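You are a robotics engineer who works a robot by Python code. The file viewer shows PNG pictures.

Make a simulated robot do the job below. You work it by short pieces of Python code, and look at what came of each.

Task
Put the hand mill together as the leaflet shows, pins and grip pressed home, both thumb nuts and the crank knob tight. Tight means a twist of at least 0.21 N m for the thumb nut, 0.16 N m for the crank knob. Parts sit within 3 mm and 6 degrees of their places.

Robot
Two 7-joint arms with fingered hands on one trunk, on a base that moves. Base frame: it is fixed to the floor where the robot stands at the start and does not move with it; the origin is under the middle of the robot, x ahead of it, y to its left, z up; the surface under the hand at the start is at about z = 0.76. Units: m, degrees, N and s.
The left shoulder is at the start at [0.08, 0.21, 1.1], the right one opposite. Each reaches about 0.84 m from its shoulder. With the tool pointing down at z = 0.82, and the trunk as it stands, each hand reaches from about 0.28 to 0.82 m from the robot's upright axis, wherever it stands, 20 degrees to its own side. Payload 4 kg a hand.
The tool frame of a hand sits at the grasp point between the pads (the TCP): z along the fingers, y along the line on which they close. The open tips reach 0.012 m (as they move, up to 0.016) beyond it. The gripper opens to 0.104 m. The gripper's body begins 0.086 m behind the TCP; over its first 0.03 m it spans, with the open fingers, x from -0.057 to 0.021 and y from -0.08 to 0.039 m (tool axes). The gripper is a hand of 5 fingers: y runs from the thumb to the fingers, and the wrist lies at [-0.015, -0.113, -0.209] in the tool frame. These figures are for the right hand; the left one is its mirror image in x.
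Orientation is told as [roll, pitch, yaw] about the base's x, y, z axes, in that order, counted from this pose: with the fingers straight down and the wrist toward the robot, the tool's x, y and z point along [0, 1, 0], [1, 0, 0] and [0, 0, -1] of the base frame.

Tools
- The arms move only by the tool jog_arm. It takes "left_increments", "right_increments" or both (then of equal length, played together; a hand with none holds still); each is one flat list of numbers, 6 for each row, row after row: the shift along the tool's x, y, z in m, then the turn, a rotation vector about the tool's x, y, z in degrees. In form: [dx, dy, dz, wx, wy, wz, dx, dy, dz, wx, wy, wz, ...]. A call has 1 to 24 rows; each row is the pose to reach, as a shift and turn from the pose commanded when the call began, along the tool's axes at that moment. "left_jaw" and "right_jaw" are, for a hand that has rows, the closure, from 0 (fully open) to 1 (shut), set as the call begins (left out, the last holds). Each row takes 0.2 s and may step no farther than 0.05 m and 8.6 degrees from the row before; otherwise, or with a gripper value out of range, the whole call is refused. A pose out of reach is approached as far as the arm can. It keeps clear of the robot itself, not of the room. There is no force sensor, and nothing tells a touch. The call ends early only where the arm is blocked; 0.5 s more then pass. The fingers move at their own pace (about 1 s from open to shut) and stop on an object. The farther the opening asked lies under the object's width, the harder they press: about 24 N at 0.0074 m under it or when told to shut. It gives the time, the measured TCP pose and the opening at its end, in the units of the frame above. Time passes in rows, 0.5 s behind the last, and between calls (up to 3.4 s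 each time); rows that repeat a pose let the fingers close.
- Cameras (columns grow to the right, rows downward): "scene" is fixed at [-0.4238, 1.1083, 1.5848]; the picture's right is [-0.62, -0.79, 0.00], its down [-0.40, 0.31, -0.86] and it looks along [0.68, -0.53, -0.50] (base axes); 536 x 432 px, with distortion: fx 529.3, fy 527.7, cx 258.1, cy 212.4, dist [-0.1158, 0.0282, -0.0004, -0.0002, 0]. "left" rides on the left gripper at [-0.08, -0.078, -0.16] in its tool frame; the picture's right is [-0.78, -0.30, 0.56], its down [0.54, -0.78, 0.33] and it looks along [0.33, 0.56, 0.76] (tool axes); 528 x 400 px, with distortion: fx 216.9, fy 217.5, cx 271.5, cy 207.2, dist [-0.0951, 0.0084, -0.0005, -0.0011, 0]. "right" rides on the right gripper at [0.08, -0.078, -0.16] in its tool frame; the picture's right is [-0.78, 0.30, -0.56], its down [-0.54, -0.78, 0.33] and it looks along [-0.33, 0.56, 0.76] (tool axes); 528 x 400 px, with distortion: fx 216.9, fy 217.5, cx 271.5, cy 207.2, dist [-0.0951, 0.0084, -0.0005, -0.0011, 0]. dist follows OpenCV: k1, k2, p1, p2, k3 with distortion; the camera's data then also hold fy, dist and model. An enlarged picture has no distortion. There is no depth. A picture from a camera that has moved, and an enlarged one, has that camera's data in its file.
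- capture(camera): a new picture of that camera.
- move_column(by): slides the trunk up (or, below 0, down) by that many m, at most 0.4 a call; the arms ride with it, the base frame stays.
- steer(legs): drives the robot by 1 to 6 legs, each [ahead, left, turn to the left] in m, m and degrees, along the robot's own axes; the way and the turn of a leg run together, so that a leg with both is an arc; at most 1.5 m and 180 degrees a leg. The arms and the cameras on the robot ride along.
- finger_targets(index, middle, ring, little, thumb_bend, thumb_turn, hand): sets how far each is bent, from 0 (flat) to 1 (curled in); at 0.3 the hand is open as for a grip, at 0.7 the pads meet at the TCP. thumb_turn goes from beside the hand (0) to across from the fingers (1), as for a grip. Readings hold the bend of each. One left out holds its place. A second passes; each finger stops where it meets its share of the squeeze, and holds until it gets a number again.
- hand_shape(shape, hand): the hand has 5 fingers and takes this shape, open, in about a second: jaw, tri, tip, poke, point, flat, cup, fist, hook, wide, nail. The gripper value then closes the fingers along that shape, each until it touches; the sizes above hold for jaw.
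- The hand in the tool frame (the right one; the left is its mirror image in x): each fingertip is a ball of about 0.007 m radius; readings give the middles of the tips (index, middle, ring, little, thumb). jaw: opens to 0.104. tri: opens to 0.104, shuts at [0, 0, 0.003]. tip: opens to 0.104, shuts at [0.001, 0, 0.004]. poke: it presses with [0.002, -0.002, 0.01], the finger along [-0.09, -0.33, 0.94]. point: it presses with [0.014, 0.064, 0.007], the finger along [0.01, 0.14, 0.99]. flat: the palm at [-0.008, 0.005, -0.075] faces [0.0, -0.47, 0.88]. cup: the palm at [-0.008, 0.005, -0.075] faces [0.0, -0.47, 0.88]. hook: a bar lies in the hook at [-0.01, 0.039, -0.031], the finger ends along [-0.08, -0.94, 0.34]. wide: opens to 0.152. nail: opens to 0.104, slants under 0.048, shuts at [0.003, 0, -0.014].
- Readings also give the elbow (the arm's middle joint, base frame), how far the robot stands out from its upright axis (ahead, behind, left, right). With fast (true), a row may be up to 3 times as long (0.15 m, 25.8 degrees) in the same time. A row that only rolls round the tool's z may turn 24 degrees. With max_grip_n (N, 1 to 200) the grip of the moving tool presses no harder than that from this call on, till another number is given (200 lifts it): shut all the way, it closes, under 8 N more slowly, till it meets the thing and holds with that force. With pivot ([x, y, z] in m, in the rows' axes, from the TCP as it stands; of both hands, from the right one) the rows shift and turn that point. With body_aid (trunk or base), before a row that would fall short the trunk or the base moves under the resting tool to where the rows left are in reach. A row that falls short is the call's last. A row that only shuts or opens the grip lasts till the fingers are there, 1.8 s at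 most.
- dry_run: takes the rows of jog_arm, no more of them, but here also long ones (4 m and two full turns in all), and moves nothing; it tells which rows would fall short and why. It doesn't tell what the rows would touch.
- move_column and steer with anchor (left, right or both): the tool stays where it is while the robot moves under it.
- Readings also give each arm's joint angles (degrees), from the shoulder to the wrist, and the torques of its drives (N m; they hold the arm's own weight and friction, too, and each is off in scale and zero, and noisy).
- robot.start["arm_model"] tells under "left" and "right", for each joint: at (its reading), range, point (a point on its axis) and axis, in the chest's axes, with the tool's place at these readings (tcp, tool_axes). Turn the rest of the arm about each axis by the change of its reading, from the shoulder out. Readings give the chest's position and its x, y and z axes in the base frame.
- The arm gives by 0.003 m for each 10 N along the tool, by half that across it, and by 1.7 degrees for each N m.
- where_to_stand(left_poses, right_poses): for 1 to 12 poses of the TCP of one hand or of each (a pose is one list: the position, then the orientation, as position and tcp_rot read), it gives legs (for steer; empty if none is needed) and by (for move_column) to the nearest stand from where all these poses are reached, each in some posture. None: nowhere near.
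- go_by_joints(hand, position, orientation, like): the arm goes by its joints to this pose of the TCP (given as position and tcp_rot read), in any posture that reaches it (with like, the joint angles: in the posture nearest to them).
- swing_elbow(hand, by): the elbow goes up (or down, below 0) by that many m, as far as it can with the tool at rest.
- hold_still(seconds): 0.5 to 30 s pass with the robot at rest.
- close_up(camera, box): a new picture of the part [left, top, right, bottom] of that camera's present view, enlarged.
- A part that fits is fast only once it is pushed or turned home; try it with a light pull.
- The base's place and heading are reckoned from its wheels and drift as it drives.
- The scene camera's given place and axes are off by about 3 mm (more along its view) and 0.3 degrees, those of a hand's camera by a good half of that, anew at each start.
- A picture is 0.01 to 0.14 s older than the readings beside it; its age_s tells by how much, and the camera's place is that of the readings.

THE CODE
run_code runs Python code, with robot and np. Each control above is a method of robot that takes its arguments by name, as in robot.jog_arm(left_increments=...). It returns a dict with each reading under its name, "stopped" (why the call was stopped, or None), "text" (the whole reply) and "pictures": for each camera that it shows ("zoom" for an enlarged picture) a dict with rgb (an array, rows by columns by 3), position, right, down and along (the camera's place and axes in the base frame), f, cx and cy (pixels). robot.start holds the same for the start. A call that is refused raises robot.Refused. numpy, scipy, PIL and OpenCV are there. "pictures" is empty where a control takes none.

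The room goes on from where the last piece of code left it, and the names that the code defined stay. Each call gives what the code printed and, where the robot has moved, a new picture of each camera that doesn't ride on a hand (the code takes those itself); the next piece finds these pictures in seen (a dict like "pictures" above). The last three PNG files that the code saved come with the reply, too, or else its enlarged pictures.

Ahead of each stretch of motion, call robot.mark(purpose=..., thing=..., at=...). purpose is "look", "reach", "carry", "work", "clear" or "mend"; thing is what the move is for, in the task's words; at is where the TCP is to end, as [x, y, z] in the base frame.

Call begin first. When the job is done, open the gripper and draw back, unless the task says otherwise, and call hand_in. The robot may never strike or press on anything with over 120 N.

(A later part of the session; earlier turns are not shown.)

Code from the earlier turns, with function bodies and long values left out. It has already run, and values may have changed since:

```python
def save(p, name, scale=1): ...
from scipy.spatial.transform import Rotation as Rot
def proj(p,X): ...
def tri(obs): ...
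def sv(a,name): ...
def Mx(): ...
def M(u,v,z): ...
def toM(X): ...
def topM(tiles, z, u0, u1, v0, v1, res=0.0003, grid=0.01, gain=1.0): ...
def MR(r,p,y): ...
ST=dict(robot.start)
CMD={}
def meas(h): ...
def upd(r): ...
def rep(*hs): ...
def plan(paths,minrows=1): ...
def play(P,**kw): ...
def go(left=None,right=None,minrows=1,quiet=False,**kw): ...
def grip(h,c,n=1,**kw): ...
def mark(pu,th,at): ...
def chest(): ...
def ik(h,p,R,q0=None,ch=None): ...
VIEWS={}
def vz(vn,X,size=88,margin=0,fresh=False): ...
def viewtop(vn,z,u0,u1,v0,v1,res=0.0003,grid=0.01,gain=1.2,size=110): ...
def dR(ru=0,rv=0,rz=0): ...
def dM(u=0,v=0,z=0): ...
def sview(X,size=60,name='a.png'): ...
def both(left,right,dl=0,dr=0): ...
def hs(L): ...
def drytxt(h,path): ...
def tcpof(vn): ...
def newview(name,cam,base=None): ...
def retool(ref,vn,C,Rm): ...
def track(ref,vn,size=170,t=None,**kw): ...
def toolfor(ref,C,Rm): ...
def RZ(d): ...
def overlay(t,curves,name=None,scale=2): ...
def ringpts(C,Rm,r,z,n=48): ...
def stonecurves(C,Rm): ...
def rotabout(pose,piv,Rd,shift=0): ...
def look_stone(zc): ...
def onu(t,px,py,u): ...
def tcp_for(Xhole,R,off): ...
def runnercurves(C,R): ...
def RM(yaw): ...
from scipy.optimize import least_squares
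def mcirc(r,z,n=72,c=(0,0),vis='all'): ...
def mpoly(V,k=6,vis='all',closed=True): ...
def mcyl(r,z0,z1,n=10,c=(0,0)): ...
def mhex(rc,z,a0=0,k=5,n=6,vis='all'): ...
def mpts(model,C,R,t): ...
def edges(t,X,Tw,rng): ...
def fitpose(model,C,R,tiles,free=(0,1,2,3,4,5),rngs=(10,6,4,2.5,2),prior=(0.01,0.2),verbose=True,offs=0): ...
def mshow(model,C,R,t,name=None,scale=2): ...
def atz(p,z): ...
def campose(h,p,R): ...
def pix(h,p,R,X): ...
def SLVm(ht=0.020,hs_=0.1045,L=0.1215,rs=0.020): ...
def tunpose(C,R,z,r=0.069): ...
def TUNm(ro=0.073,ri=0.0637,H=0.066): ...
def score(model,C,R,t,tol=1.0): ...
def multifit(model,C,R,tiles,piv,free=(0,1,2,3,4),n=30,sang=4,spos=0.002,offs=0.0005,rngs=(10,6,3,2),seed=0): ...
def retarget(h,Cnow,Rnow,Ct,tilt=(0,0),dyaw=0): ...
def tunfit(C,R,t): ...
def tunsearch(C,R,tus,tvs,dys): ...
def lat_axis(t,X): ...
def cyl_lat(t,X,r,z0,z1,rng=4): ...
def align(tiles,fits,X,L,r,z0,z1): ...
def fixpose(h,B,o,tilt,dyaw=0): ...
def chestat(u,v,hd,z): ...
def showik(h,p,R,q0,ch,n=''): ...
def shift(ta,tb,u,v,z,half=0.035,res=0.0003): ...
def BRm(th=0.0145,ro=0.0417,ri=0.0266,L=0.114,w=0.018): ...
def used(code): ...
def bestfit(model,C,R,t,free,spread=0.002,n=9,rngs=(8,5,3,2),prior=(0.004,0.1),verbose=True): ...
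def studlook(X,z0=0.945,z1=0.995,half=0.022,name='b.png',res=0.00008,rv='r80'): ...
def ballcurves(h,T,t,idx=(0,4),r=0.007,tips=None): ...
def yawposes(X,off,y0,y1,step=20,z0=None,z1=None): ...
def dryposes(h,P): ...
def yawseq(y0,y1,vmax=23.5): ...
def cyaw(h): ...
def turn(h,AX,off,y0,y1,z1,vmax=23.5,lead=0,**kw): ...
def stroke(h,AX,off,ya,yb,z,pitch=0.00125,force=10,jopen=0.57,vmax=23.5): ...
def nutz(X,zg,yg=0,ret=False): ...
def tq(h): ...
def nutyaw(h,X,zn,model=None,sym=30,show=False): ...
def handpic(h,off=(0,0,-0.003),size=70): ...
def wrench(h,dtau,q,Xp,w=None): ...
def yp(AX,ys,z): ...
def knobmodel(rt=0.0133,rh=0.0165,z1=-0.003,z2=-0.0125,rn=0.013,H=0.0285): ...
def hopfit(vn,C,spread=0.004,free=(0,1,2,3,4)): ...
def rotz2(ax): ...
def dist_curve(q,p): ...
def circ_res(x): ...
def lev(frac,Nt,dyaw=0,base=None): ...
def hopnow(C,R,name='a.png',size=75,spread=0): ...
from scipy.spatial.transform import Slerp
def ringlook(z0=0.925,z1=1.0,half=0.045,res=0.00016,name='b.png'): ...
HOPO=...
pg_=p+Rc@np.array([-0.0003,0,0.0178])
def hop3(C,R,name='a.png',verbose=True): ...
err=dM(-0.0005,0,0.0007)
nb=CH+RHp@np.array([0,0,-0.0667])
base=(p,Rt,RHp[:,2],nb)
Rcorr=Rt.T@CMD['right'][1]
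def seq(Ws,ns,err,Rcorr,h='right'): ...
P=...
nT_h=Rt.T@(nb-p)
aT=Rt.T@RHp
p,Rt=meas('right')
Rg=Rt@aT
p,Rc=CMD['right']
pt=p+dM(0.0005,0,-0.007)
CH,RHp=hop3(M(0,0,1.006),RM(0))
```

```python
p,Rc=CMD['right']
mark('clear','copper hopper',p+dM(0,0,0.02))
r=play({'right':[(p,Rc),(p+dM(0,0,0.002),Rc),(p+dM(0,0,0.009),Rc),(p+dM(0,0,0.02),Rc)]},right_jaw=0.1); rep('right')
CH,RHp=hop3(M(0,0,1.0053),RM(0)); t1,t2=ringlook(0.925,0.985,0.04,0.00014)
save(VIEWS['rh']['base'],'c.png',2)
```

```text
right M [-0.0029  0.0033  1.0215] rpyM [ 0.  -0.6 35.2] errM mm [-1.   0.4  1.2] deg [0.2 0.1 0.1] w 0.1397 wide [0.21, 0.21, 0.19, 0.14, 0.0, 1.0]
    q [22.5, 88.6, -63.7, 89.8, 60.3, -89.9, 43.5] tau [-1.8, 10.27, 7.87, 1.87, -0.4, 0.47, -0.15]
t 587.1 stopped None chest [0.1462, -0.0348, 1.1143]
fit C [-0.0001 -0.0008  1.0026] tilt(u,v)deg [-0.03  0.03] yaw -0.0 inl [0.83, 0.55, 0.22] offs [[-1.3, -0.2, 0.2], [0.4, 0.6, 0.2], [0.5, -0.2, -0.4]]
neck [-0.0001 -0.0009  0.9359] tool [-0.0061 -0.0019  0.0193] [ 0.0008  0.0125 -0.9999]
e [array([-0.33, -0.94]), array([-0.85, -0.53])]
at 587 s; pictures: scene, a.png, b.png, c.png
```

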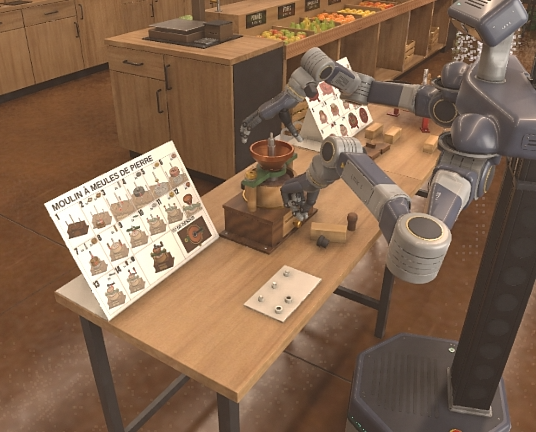

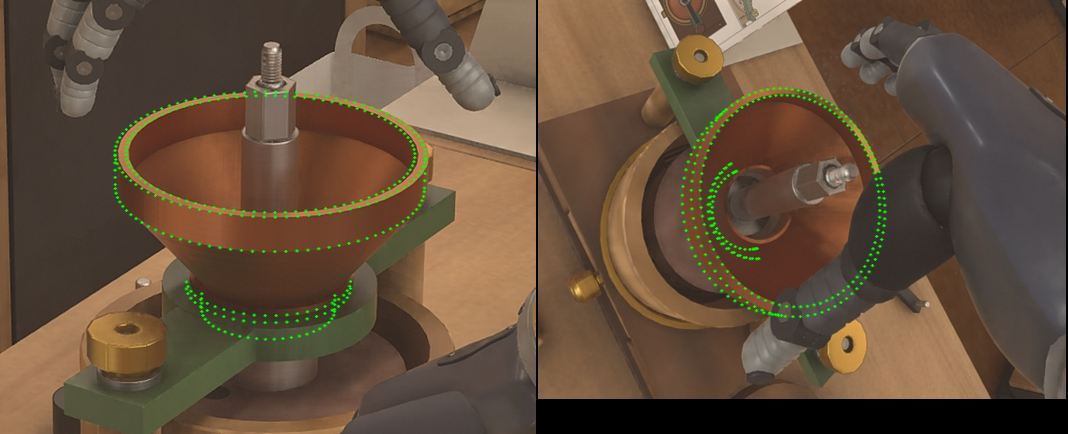

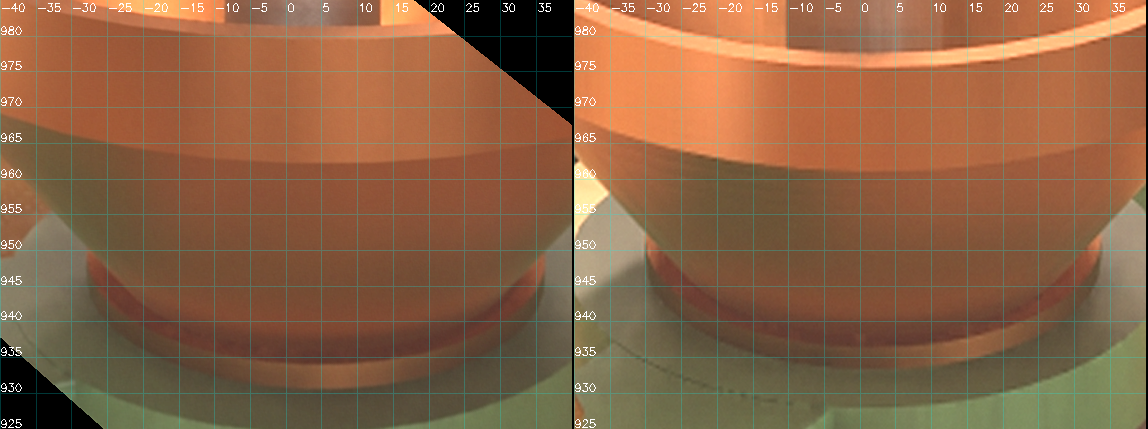

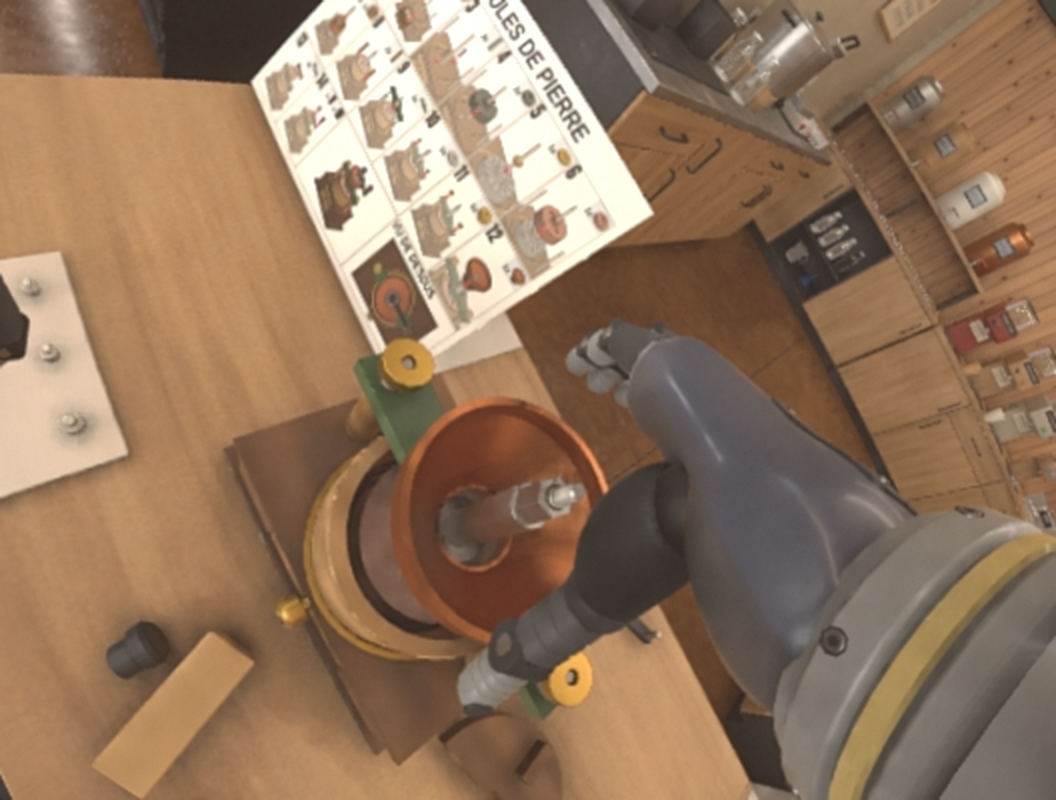

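```python
VIEWS['r110']=VIEWS['rh']; VIEWS['l110']=VIEWS['lh']
tHx=vz('r110',M(0,0,1.03),60,fresh=True); tSx=sview(M(0,0,1.028),22,None)
HEX=[mhex(0.0098,0,0,5,6,'top'),mhex(0.0098,-0.02,0,5,6,'near'),mcirc(0.011,-0.02,30,vis='near')]
ims=[]
for t in (tHx,tSx):
    best=None
    for y in (-8,0,8):
        f=bestfit(HEX,M(0,0,1.0305),RM(y),t,free=(0,1,5),spread=0.001,verbose=False); s=score(HEX,*f,t)
        if best is None or s>best[0]: best=(s,f)
    f=fitpose(HEX,*best[1],[t],free=(0,1,5),rngs=(2,)); ims.append(mshow(HEX,*f,t,None,1))
sv(hs(ims),'a.png')
KX=M(-0.2,0.02,0.775)
tk1=vz('r110',KX,70,fresh=True); tk2=vz('l110',KX,70,fresh=True); tk3=sview(KX,30,None)
sv(hs([t['rgb'] for t in (tk1,tk2,tk3)]),'b.png')
t50=VIEWS['r50']['tiles'][8]
sv(hs([topM([t50],0.7795,0.14,0.25,-0.27,-0.11,0.00025,0.01,2.0),topM([VIEWS['r105']['fix']]+VIEWS['r105']['tiles'],0.7795,0.14,0.25,-0.27,-0.11,0.00025,0.01,2.0)]),'c.png')
```

```text
fit C [0.0015 0.0012 1.0305] tilt(u,v)deg [0. 0.] yaw -14.6 inl [0.67]
fit C [ 0.0001 -0.0014  1.0305] tilt(u,v)deg [0. 0.] yaw -13.3 inl [0.52]
at 587 s; pictures: a.png, b.png, c.png
```

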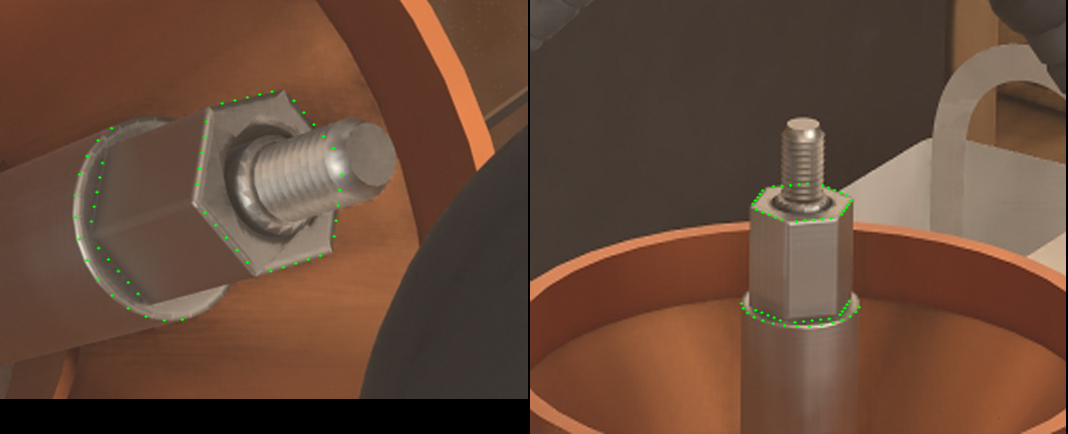

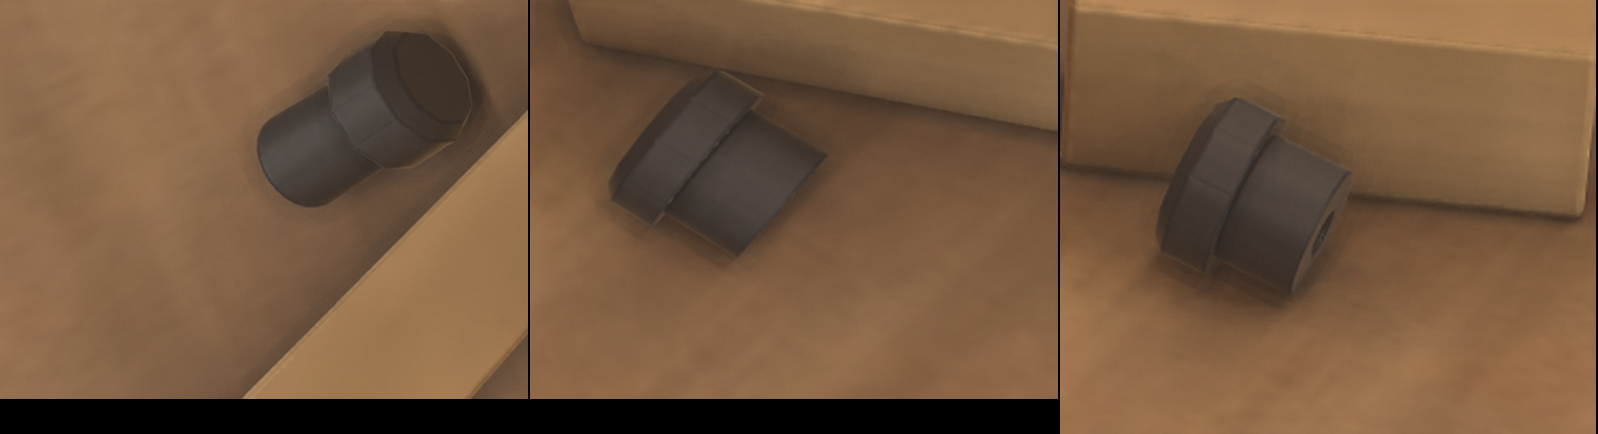

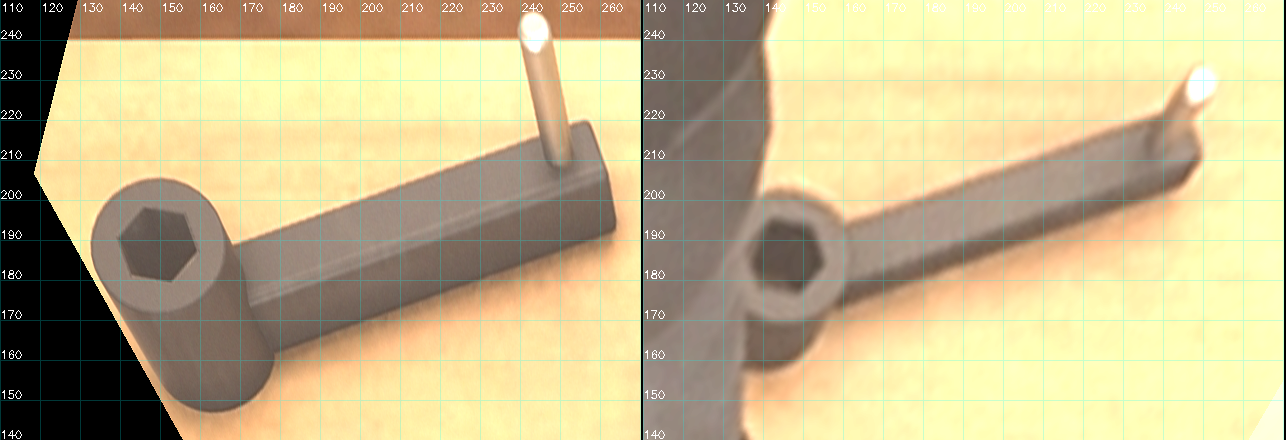

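```python
KN2=[mhex(0.0133,0,0,4,10,'face'),mhex(0.0165,-0.003,0,4,10,'near'),mhex(0.0165,-0.0125,0,4,10,'bottom'),mcirc(0.013,-0.028,36,vis='bottom'),mcyl(0.013,-0.027,-0.016,6)]
Xh,e=tri([(tk1,430,82),(tk2,660-530,125),(tk3,1190-1060,168)]); Xn,e2=tri([(tk1,300,162),(tk2,783-530,205),(tk3,1322-1060,233)])
print(toM(Xh),e,toM(Xn),e2,np.linalg.norm(Xh-Xn))
a=(Xh-Xn)/np.linalg.norm(Xh-Xn); res=[]
for y in range(0,36,6):
    R=rotz2(a)@Rot.from_euler('z',y,degrees=True).as_matrix()
    f=fitpose(KN2,(Xh+Xn)/2+a*0.014,R,[tk1,tk2,tk3],rngs=(14,10,6,4,2),prior=(0.005,0.3),verbose=False,offs=0.002); res.append((sum(score(KN2,*f,t,2.5) for t in (tk1,tk2,tk3)),f))
res.sort(key=lambda x:-x[0]); fK=fitpose(KN2,*res[0][1],[tk1,tk2,tk3],rngs=(10,6,3,2),offs=0.002)
aM=Mx().T@fK[1][:,2]; print('axis',aM,'az',np.degrees(np.arctan2(aM[1],aM[0])),'elev',np.degrees(np.arcsin(aM[2])))
sv(hs([mshow(KN2,*fK,t,None,1) for t in (tk1,tk2,tk3)]),'a.png')
sv(hs([viewtop('r110',0.7895,-0.27,-0.11,-0.13,0.08,0.0004),viewtop('l110',0.7895,-0.27,-0.11,-0.13,0.08,0.0004)]),'b.png')
```

```text
[-0.1725  0.0237  0.778 ] [2.3, 2.2, 0.2] [-0.1989  0.0213  0.7715] [2.3, 1.7, 0.7] 0.027288737415713665
fit C [-0.1696  0.0219  0.7768] tilt(u,v)deg [72.69  7.37] yaw -13.5 inl [0.23, 0.49, 0.49] offs [[1.7, 2.9, 19.5], [0.2, -0.7, -7.3], [-1.5, 0.3, 0.1]]
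axis [0.9547 0.1283 0.2685] az 7.654139366613025 elev 15.574063365854334
at 587 s; pictures: a.png, b.png
```

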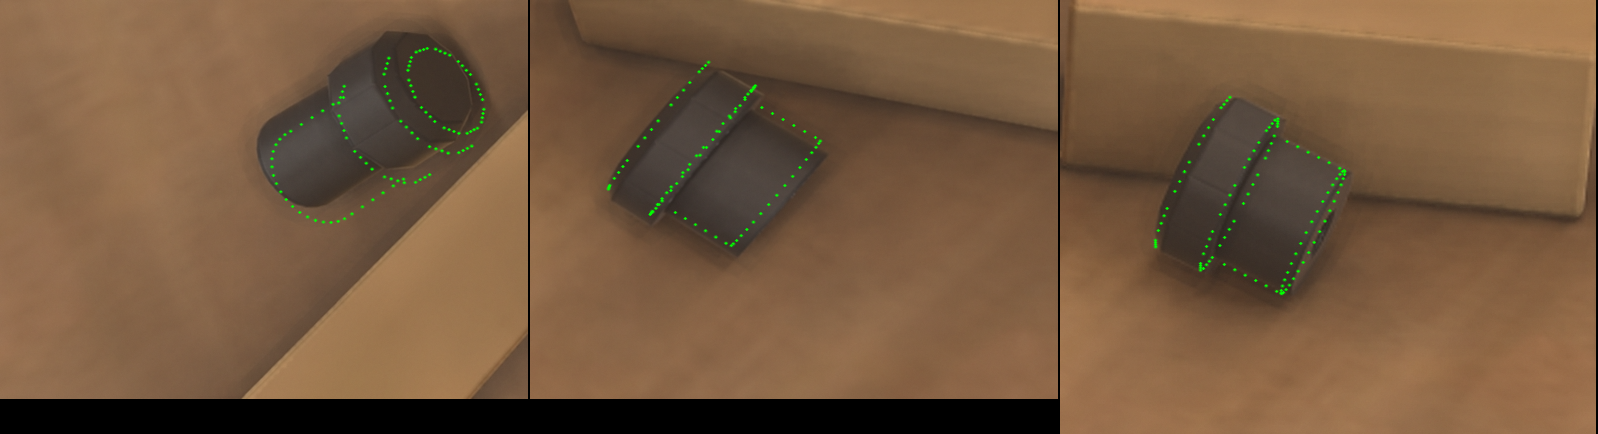

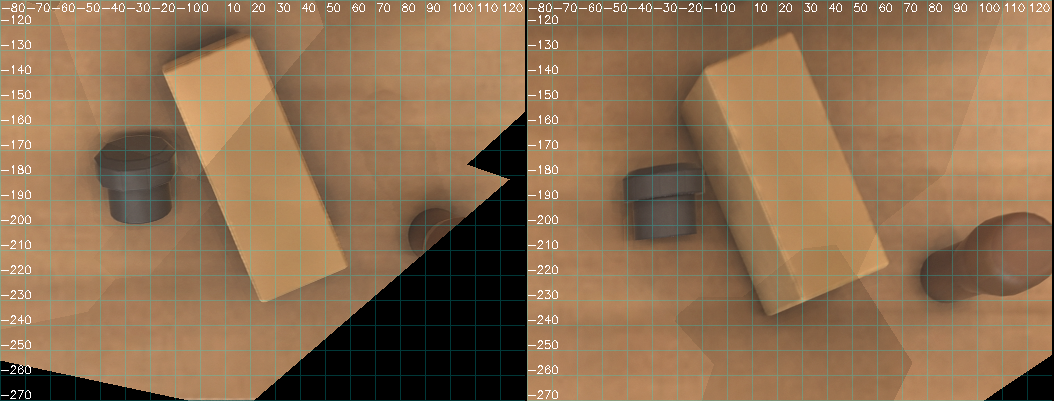

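```python
Kc=M(-0.1858,0.0225,0.7748); RKe=MR(0,-10,5)
G=M(0.187,-0.147,0)+dM(np.cos(np.radians(-71))*0.036,np.sin(np.radians(-71))*0.036,0); RC=MR(0,0,19)
pr=[(M(0.06,-0.06,1.035),MR(0,0,33),0.03,0.03),(M(0.17,-0.165,1.0),MR(0,0,24),0.045,0.05),(atz(G,0.83),RC,0.04,0)]
pl=[(M(-0.195,0.06,0.87),MR(0,-7,0),0.035,0.03),(Kc+dM(0,0.002,0)-RKe[:,2]*0.04,RKe,0.025,0)]
print(drytxt('right',pr+[(atz(G,0.77),RC,0.03,0)]),len(plan({'right':pr})['right'])); print(drytxt('left',pl+[(Kc,RKe,0.02,0)]),len(plan({'left':pl})['left']))
q=np.array(ST['left_joint angles'])
for p,R in plan({'left':pl+[(Kc,RKe,0.02,0)]})['left']: q=showik('left',p,R,q,chest(),str(toM(p).round(2)))
```

```text
every row is in reach 13
every row is in reach 7
   [-0.19  0.15  0.92] [ 65.  78. -80. 124.  69. -71.  26.] 0.0 elbow [-0.52  0.38  1.05] wrist [-0.3   0.18  1.13]
   [-0.19  0.12  0.9 ] [ 62.  77. -86. 129.  57. -70.  40.] 0.0 elbow [-0.5   0.38  1.05] wrist [-0.31  0.15  1.11]
   [-0.19  0.09  0.89] [ 55.  76. -93. 132.  43. -73.  56.] 0.0 elbow [-0.47  0.37  1.04] wrist [-0.32  0.11  1.08]
   [-0.19  0.06  0.87] [  48.   73. -100.  133.   31.  -77.   69.] 0.0 elbow [-0.43  0.36  1.03] wrist [-0.33  0.08  1.06]
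   [-0.19  0.05  0.85] [  44.   67. -104.  132.   21.  -82.   73.] 0.0 elbow [-0.42  0.34  1.  ] wrist [-0.34  0.06  1.04]
   [-0.19  0.03  0.83] [  56.   22. -101.  130.   -5.  -87.   37.] 0.0 elbow [-0.52  0.2   0.84] wrist [-0.34  0.04  1.02]
   [-0.19  0.02  0.81] [  54.   31. -108.  127.   -6.  -85.   51.] 0.0 elbow [-0.5   0.25  0.86] wrist [-0.34  0.03  0.99]
   [-0.19  0.02  0.79] [  53.   36. -112.  125.   -6.  -81.   58.] 0.0 elbow [-0.49  0.27  0.88] wrist [-0.34  0.03  0.98]
   [-0.19  0.02  0.77] [  53.   38. -115.  123.   -6.  -79.   61.] 0.0 elbow [-0.48  0.27  0.88] wrist [-0.34  0.02  0.96]
at 587 s; pictures: scene
```

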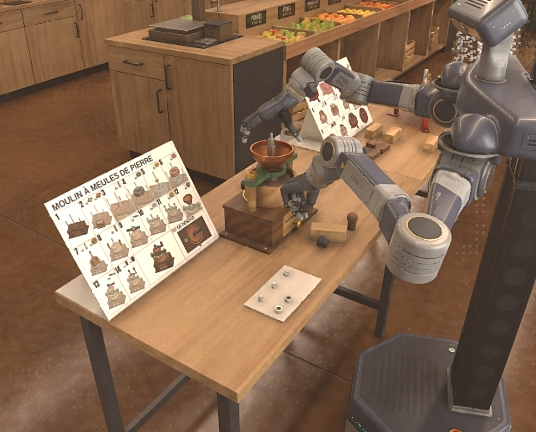

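```python
mark('reach','crank (right hand); fallen crank knob (left hand)',atz(G,0.83))
r=play(both(pl,pr,5,0),left_jaw=0.58); rep()
r=robot.hand_shape(shape='tri',hand='right'); upd(r); print(ST['right_fingertips'])
newview('r111','right'); newview('l111','left')
tC=vz('r111',atz(G,0.77),170,fresh=True); save(tC,'a.png',2)
tK=vz('l111',Kc,110,fresh=True); save(tK,'b.png',2)
sv(topM([VIEWS['r111']['fix'],tC],0.7795,0.14,0.25,-0.27,-0.11,0.0002,0.01,1.8),'c.png')
```

```text
left M [-0.1924  0.0256  0.8142] rpyM [ 0.5 -9.9  4.8] errM mm [0.3 1.7 0. ] deg [ 0.5  0.1 -0.2] w 0.0425 tri [0.53, 0.53, 0.95, 0.96, 0.55, 1.0]
    q [37.7, 62.1, -113.0, 128.1, 7.9, -85.0, 83.3] tau [1.37, 8.56, 2.34, 3.86, -0.76, -0.07, -0.31]
right M [ 0.1986 -0.1793  0.8283] rpyM [ 0.4 -0.3 19.2] errM mm [-0.1  1.7 -1.7] deg [ 0.5 -0.2  0.2] w 0.1397 wide [0.21, 0.21, 0.19, 0.1, 0.0, 1.0]
    q [38.7, 67.8, -69.4, 60.9, 49.6, -59.9, 19.0] tau [-1.63, 12.36, 6.97, 4.46, -0.01, 0.6, -0.11]
t 591.0 stopped None chest [0.1465, -0.0358, 1.1196]
[[0.0098, 0.0575, 0.0034], [-0.0091, 0.0596, 0.004], [-0.0254, -0.0069, -0.0507], [-0.0353, -0.0099, -0.0567], [0.0, -0.0607, 0.0008]]
at 592 s; pictures: scene, a.png, b.png, c.png
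```

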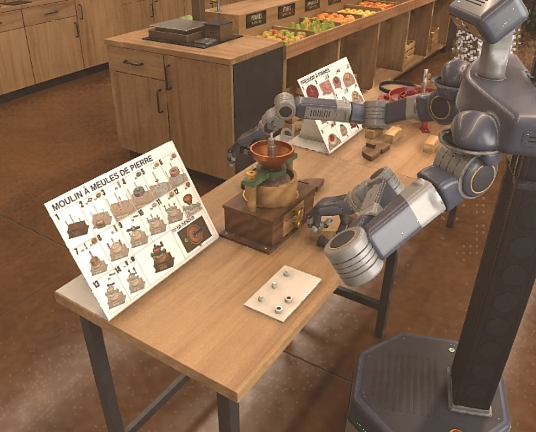

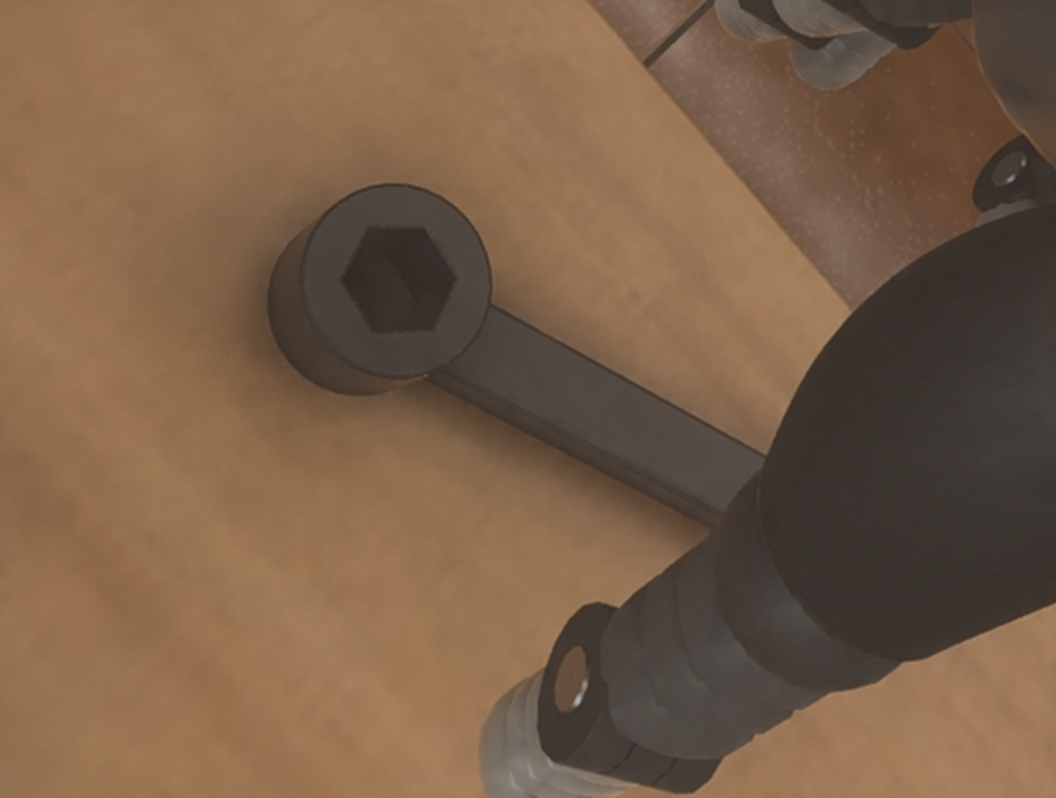

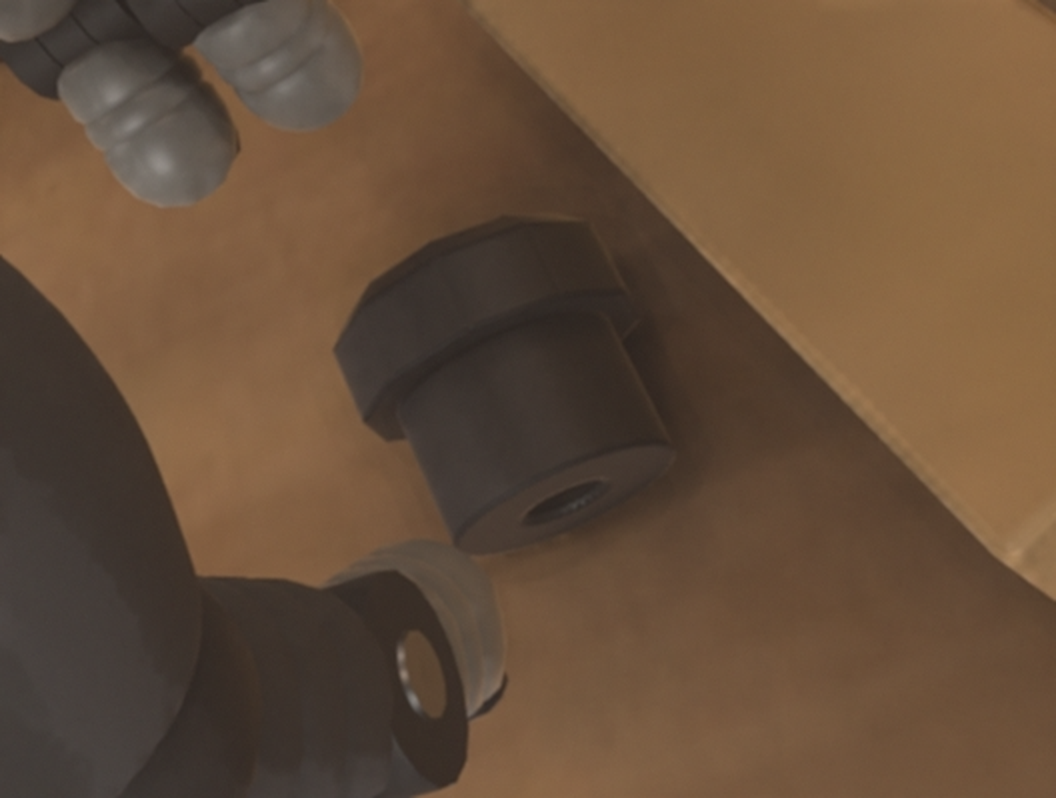

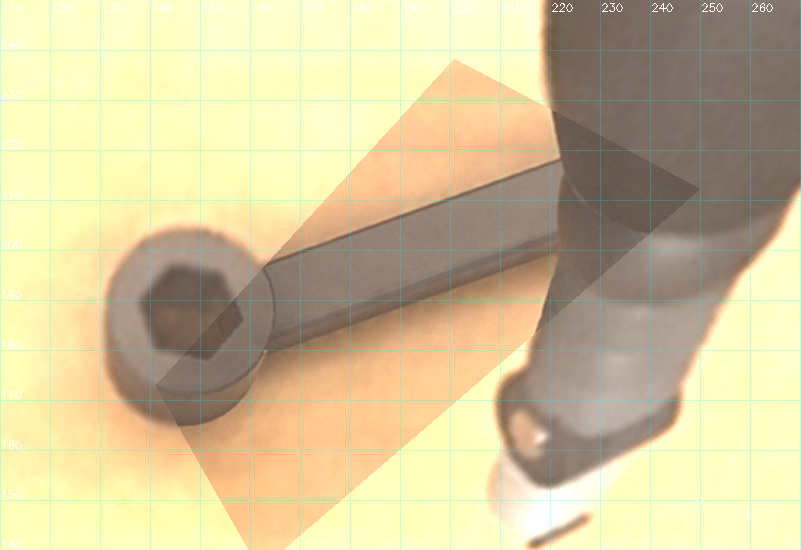

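```python
def crankmodel(rh=0.0167,H=0.020,w=0.008,ha=0.010,L=0.108,xp=0.100,hp=0.018,rp=0.004,rx=0.0103):
    a=-H+ha
    m=[mcirc(rh,0,60,vis='top'),mhex(rx,0,30,5,6,'face')]
    c=mcirc(rh,-H,60,vis='bottom'); k=c['P'][:,0]<rh*0.8
    m.append({kk:(v[k] if kk!='vis' else v) for kk,v in c.items()})
    m+=[mcyl(rh,-H+0.003,-0.003,4),mpoly([[0.018,-w,a],[L,-w,a],[L,w,a],[0.018,w,a]],14,'far',False),mpoly([[0.018,-w,-H],[L,-w,-H],[L,w,-H],[0.018,w,-H]],14,'near',False),mcyl(rp,a+0.003,a+hp-0.002,6,(xp,0))]
    return m
tC2=vz('r111',M(0.187,-0.147,0.772),90,fresh=True)
prm=np.array([0.0167,0.020,0.008,0.010,0.108,0.100,0.004,0.0103])
def cm(x): return crankmodel(x[0],x[1],x[2],x[3],x[4],x[5],0.018,x[6],x[7])
poses=[(M(0.188,-0.149,0.7795),RM(-71)),(M(0.1875,-0.148,0.7795),RM(-71)),(M(0.1875,-0.148,0.7795),RM(-71))]; TT=[t50,tC,tC2]
for rng in (6,4,3,2,2):
    D=[]
    for t,(C,R) in zip(TT,poses):
        P,Tn=mpts(cm(prm),C,R,t); D.append(edges(t,C+P@R.T,Tn@R.T,rng)+(C,R))
    def un(x): return prm+x[:8]*1e-3,[(C+dM(x[8+3*i]*1e-3,x[9+3*i]*1e-3,x[1]*1e-3),dR(0,0,x[10+3*i])@R) for i,(C,R) in enumerate(poses)]
    def rs(x):
        pr_,ps_=un(x); out=[]
        for t,(q,n,w,C0,R0_),(C,R) in zip(TT,D,ps_):
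            P,_=mpts(cm(pr_),C0,R0_,t)
            if len(P)!=len(q): P,_=mpts(cm(prm),C0,R0_,t)
            out.append(((proj(t,C+P@R.T)-q)*n).sum(1)*np.sqrt(w))
        return np.concatenate(out+[x[:8]*0.3])
    s=least_squares(rs,np.zeros(17),loss='cauchy',f_scale=0.6,diff_step=None); prm,poses=un(s.x)
print((prm*1e3).round(2),[(toM(C),round(np.degrees(np.arctan2(*(Mx().T@R[:,0])[1::-1])),1)) for C,R in poses])
CRK=cm(prm); sv(hs([mshow(CRK,*ps_,t,None,1) for t,ps_ in zip(TT,poses)]),'a.png')
T=tcpof('r111'); print('hub in tool',T[1].T@(poses[2][0]-T[0]))
KN2=[mhex(0.0133,0,0,4,10,'face'),mhex(0.0165,-0.003,0,4,10,'near'),mhex(0.0165,-0.0125,0,4,10,'bottom'),mcirc(0.013,-0.028,36,vis='bottom'),mcyl(0.013,-0.027,-0.016,6)]
res=[]; a=Mx()@np.array([np.cos(0.2)*np.cos(0.08),np.cos(0.2)*np.sin(0.08),np.sin(0.2)])
for y in range(0,36,6):
  for du in (-0.002,0.002):
    for dv in (-0.002,0.002):
      R=rotz2(a)@Rot.from_euler('z',y,degrees=True).as_matrix()
      f=fitpose(KN2,M(-0.172+du,0.0235+dv,0.7778),R,[tK],free=(0,1,3,4,5),rngs=(10,6,4,2),prior=(0.005,0.1),verbose=False); res.append((score(KN2,*f,tK),f))
res.sort(key=lambda x:-x[0]); fK=fitpose(KN2,*res[0][1],[tK],free=(0,1,3,4,5),rngs=(2,),prior=(0.005,0.1)); mshow(KN2,*fK,tK,'b.png',2)
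T=tcpof('l111'); print('knob mid in tool',T[1].T@(fK[0]-fK[1][:,2]*0.014-T[0]),T[1].T@fK[1][:,2])
```

```text
[ 16.96  19.62   7.53  10.71 108.05  99.34   2.71  10.14] [(array([ 0.1894, -0.1491,  0.7791]), np.float64(-70.0)), (array([ 0.1881, -0.1483,  0.7791]), np.float64(-70.3)), (array([ 0.1881, -0.1484,  0.7791]), np.float64(-70.4))]
hub in tool [0.032  0.0005 0.0491]
fit C [-0.1711  0.0248  0.7778] tilt(u,v)deg [76.18  6.39] yaw 59.1 inl [0.62]
knob mid in tool [-0.0038  0.0001  0.039 ] [ 0.0332  0.9986 -0.042 ]
at 592 s; pictures: a.png, b.png
```

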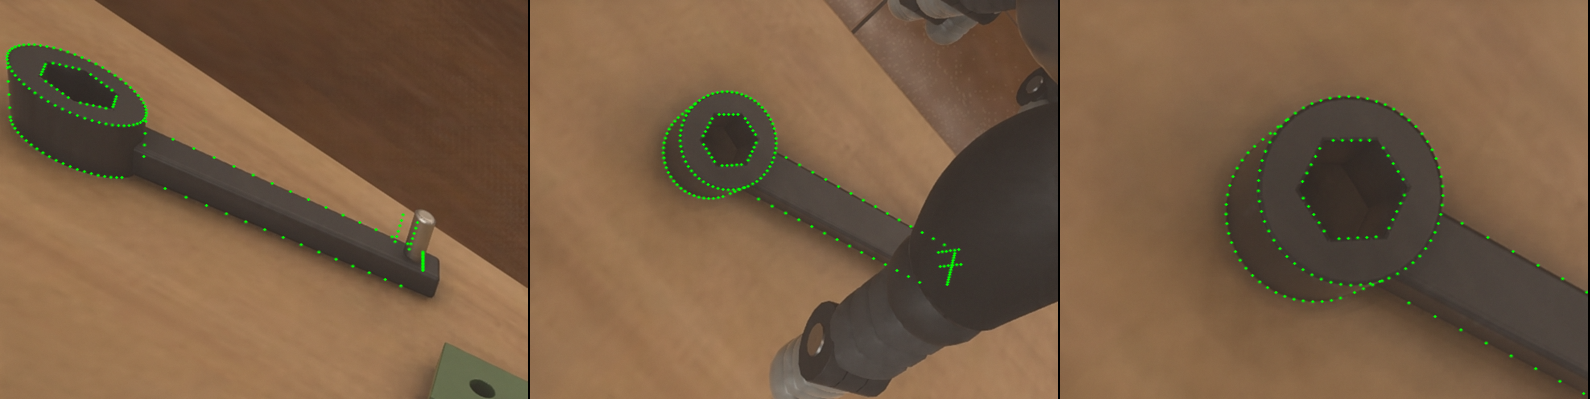

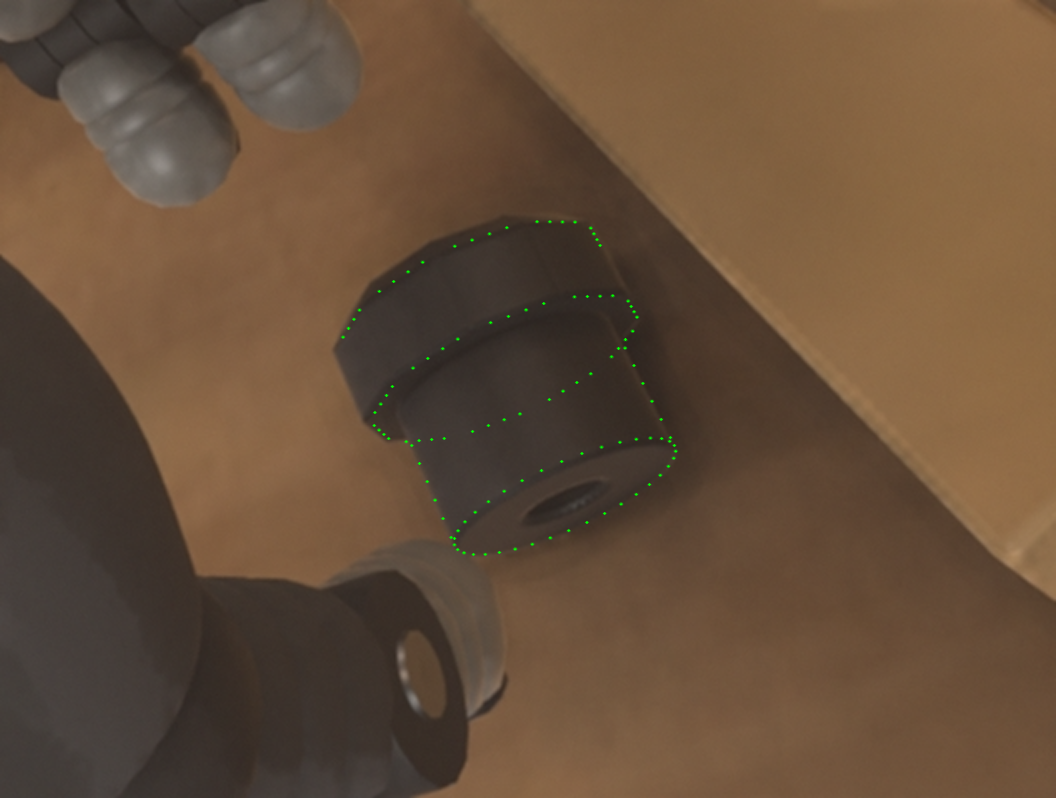

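```python
sv(topM([VIEWS['l104']['fix']],0.7595,-0.32,0.12,-0.15,0.55,0.001,0.05,1.1),'a.png')
def RL(psi,lean): return MR(0,0,psi)@Rot.from_euler('y',lean,degrees=True).as_matrix()
Rtest=RL(25,45); print('tool z',Mx().T@Rtest[:,2],'tool x',Mx().T@Rtest[:,0])
for S,psi in (((-0.19,0.37),25),((-0.10,0.38),35),((-0.06,0.40),40)):
    print(S,psi); q=np.array([60,78,-100,100,50,-55,50.])
    q=showik('left',M(*S,0.777),MR(0,-10,psi-90),q,chest(),'lay')
    for ln in (0,25,48,0,-30):
        R=RL(psi,ln); q=showik('left',M(*S,0.778),R,q,chest(),'lean %d cam %s'%(ln,toM(M(*S,0.778)+R@[-0.08,-0.078,-0.16]).round(2)))
```

```text
tool z [-0.2988  0.6409 -0.7071] tool x [-0.2988  0.6409  0.7071]
(-0.19, 0.37) 25
   lay [  60.   65.  -75.   46.  108.  -92. -102.] 0.0 elbow [-0.49  0.35  0.99] wrist [-0.24  0.51  0.96]
   lean 0 cam [-0.23  0.26  0.94] [ 49.  21. -25.  98.  19. -81. -13.] 0.0 elbow [-0.5   0.17  0.83] wrist [-0.3   0.34  0.99]
   lean 25 cam [-0.2   0.21  0.89] [-39.  27.  67. 102. -26. -67. -39.] 0.0 elbow [-0.41  0.02  0.85] wrist [-0.26  0.25  0.97]
   lean 48 cam [-0.19  0.18  0.83] [-41.  14.  49.  97. -49. -62. -17.] 0.0 elbow [-0.48  0.05  0.83] wrist [-0.23  0.19  0.93]
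   lean 0 cam [-0.23  0.26  0.94] [ 49.  21. -25.  98.  19. -81. -13.] 0.0 elbow [-0.5   0.17  0.83] wrist [-0.3   0.34  0.99]
   lean -30 cam [-0.27  0.35  0.96] [ 63.  28. -29.  83.  53. -82. -14.] 0.0 elbow [-0.52  0.21  0.85] wrist [-0.34  0.43  0.96]
(-0.1, 0.38) 35
   lay [ 43.  66. -56.  27.  97. -88. -99.] 0.0 elbow [-0.41  0.33  0.99] wrist [-0.17  0.51  0.96]
   lean 0 cam [-0.12  0.27  0.94] [ 51.  40. -52.  82.  20. -72.  20.] 0.0 elbow [-0.48  0.26  0.88] wrist [-0.2   0.33  0.98]
   lean 25 cam [-0.08  0.22  0.89] [-30.  43.  58.  79. -49. -61. -19.] 0.0 elbow [-0.34  0.03  0.89] wrist [-0.15  0.25  0.97]
   lean 48 cam [-0.06  0.19  0.83] [-33.  40.  52.  69. -76. -58.  -3.] 0.0 elbow [-0.35  0.03  0.88] wrist [-0.11  0.2   0.93]
   lean 0 cam [-0.12  0.27  0.94] [-24.  52.  73.  82. -28. -68. -36.] 0.0 elbow [-0.3   0.05  0.93] wrist [-0.2   0.33  0.99]
   lean -30 cam [-0.17  0.34  0.96] [ 53.  34. -33.  75.  47. -67.   4.] 0.0 elbow [-0.49  0.24  0.86] wrist [-0.26  0.41  0.95]
(-0.06, 0.4) 40
   lay [ 31.  74. -62.   2. -72.  85.  74.] 1.6 elbow [-0.36  0.32  1.03] wrist [-0.15  0.52  0.96]
   lean 0 cam [-0.07  0.29  0.94] [  26.   38.   -6.   69. -164.   69.  172.] 39.4 elbow [-0.41  0.21  0.87] wrist [-0.19  0.38  0.98]
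   lean 25 cam [-0.03  0.24  0.89] [  34.   47.  -33.   65. -164.   72.  172.] 76.2 elbow [-0.41  0.26  0.9 ] wrist [-0.14  0.36  1.  ]
   lean 48 cam [-0.01  0.22  0.83] [  29.   60.  -53.   51. -164.   78.  172.] 103.6 elbow [-0.37  0.28  0.96] wrist [-0.07  0.32  1.  ]
   lean 0 cam [-0.07  0.29  0.94] [  26.   38.   -6.   69. -164.   69.  172.] 39.4 elbow [-0.41  0.21  0.87] wrist [-0.19  0.38  0.98]
   lean -30 cam [-0.13  0.36  0.96] [  15.   38.   24.   66. -159.   71.  172.] 0.0 elbow [-0.38  0.17  0.87] wrist [-0.22  0.42  0.95]
at 592 s; pictures: a.png
```

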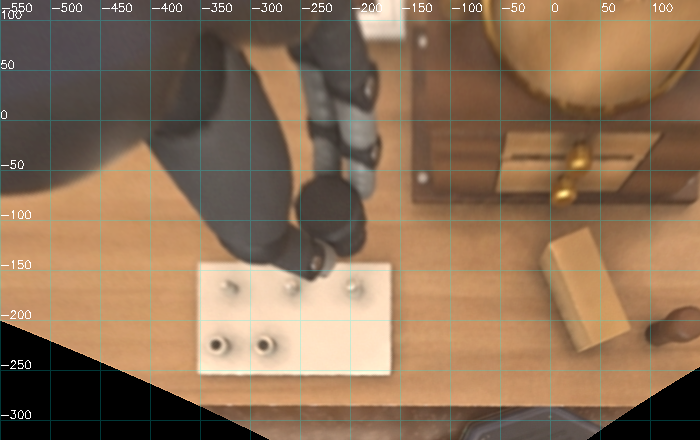

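```python
for S,psi in (((-0.10,0.34),22),((-0.10,0.30),10),((-0.09,0.38),30)):
    Rl=MR(0,-10,psi-90+0); Rp=RL(psi,48); Ru=RL(psi,-29); Sx=M(*S,0.777)
    P=[(Kc,RKe),(M(-0.19,0.05,0.83),RKe),(M(-0.15,0.2,0.83),MR(0,-10,-30)),(Sx+dM(0,0,0.03),Rl),(Sx,Rl),(Sx+dM(0,0,0.04),Rl),(Sx+dM(0,-0.01,0.04),RL(psi-45,20)),(Sx-Rp[:,2]*0.04,Rp),(Sx,Rp),(Sx+dM(0,0,0.02),RL(psi,20)),(Sx+dM(0,0,0.02),Ru),(Sx,Ru),(Sx,RL(psi,0))]
    print(S,psi,dryposes('left',P))
    q=np.array(ST['left_joint angles'],float); prev=CMD['left']
    for i,(pp,RR) in enumerate(P):
        sl=Slerp([0,1],Rot.from_matrix([prev[1],RR]))
        for k in range(1,6): q,e=ik('left',prev[0]+(pp-prev[0])*k/5,sl(k/5).as_matrix(),q,chest())
        if i in (4,8,11): showik('left',pp,RR,q,chest(),str(i))
        prev=(pp,RR)
```

```text
(-0.1, 0.34) 22 every row is in reach
   4 [  39.   68.  -62.   26.  101.  -93. -105.] 0.0 elbow [-0.4   0.33  1.  ] wrist [-0.14  0.48  0.97]
   8 [-42.  30.  51.  81. -62. -56. -15.] 0.0 elbow [-0.4   0.02  0.85] wrist [-0.15  0.16  0.92]
   11 [ 57.  38. -45.  74.  58. -68.  -3.] 0.0 elbow [-0.5   0.26  0.88] wrist [-0.25  0.4   0.95]
(-0.1, 0.3) 10 every row is in reach
   4 [  35.   68.  -68.   27.  105.  -97. -110.] 0.0 elbow [-0.38  0.32  1.  ] wrist [-0.11  0.45  0.96]
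   8 [-41.  19.  39.  91. -48. -59. -20.] 0.0 elbow [-0.45  0.04  0.83] wrist [-0.19  0.14  0.93]
   11 [-12.  69.  98.  73. -28. -92. -68.] 0.0 elbow [-0.24  0.1   1.02] wrist [-0.23  0.39  0.95]
(-0.09, 0.38) 30 every row is in reach
   4 [  35.   70.  -46.   12.   89.  -93. -108.] 0.0 elbow [-0.37  0.32  1.  ] wrist [-0.16  0.52  0.96]
   8 [-33.  38.  50.  70. -72. -55.  -8.] 0.0 elbow [-0.36  0.03  0.88] wrist [-0.12  0.19  0.92]
   11 [ 54.  39. -39.  70.  53. -65.   0.] 0.0 elbow [-0.49  0.26  0.88] wrist [-0.25  0.42  0.95]
at 592 s; pictures: scene
```

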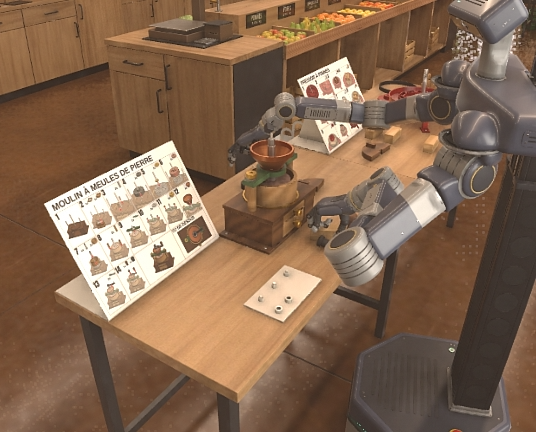

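```python
p,Rc=CMD['left']; pk1=p+Rc@np.array([-0.0003,0.0,0.0365])
mark('mend','crank knob',pk1)
r=go(left=[(p+Rc@np.array([0,0,0.008]),Rc,0.004,0.002),(pk1,Rc,0.010,0)],left_jaw=0.63); print(ST['left_fingertips'])
def knobfit(vn,C,R,size=100,free=(0,1,2,3,4,5),sp=0.0015,ys=(-12,0,12),prior=(0.003,0.1)):
    T=tcpof(vn); t=vz(vn,C-R[:,2]*0.012,size,fresh=True); res=[]
    for y in ys:
        for d in ([0,0,0],[sp,0,0],[-sp,0,0],[0,sp,0],[0,-sp,0]):
            f=fitpose(KN2,C+dM(*d),R@Rot.from_euler('z',y,degrees=True).as_matrix(),[t],free=free,rngs=(10,6,4,2),prior=prior,verbose=False); res.append((score(KN2,*f,t),f))
    res.sort(key=lambda x:-x[0]); f=fitpose(KN2,*res[0][1],[t],free=free,rngs=(2,),prior=prior)
    print('   top in tool',T[1].T@(f[0]-T[0]),'axis',T[1].T@f[1][:,2]); return f,mshow(KN2,*f,t,None,2)
newview('l112','left'); fK,im=knobfit('l112',*fK,size=130,free=(0,1,3,4,5),ys=(0,)); sv(im,'a.png')
```

```text
left M [-0.1857  0.0269  0.7771] rpyM [ 0.5 -9.8  4.8] errM mm [ 0.7  2.8 -1.1] deg [ 0.5  0.2 -0.2] w 0.0387 tri [0.55, 0.56, 0.95, 0.96, 0.55, 1.0]
    q [39.0, 59.8, -119.1, 122.9, 2.2, -79.6, 85.9] tau [0.42, 7.8, 2.67, 4.33, -0.53, -0.33, -0.31]
t 593.6 stopped None chest [0.1459, -0.0363, 1.1182]
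[[-0.008, 0.0263, 0.004], [0.0078, 0.0258, 0.0043], [0.0258, -0.0069, -0.0551], [0.0365, -0.0077, -0.0622], [0.0001, -0.0277, 0.0037]]
fit C [-0.1716  0.0219  0.7778] tilt(u,v)deg [76.12  5.65] yaw 56.0 inl [0.6]
   top in tool [-0.0036  0.0146 -0.    ] axis [ 0.0212  0.9985 -0.0497]
at 594 s; pictures: scene, a.png
```

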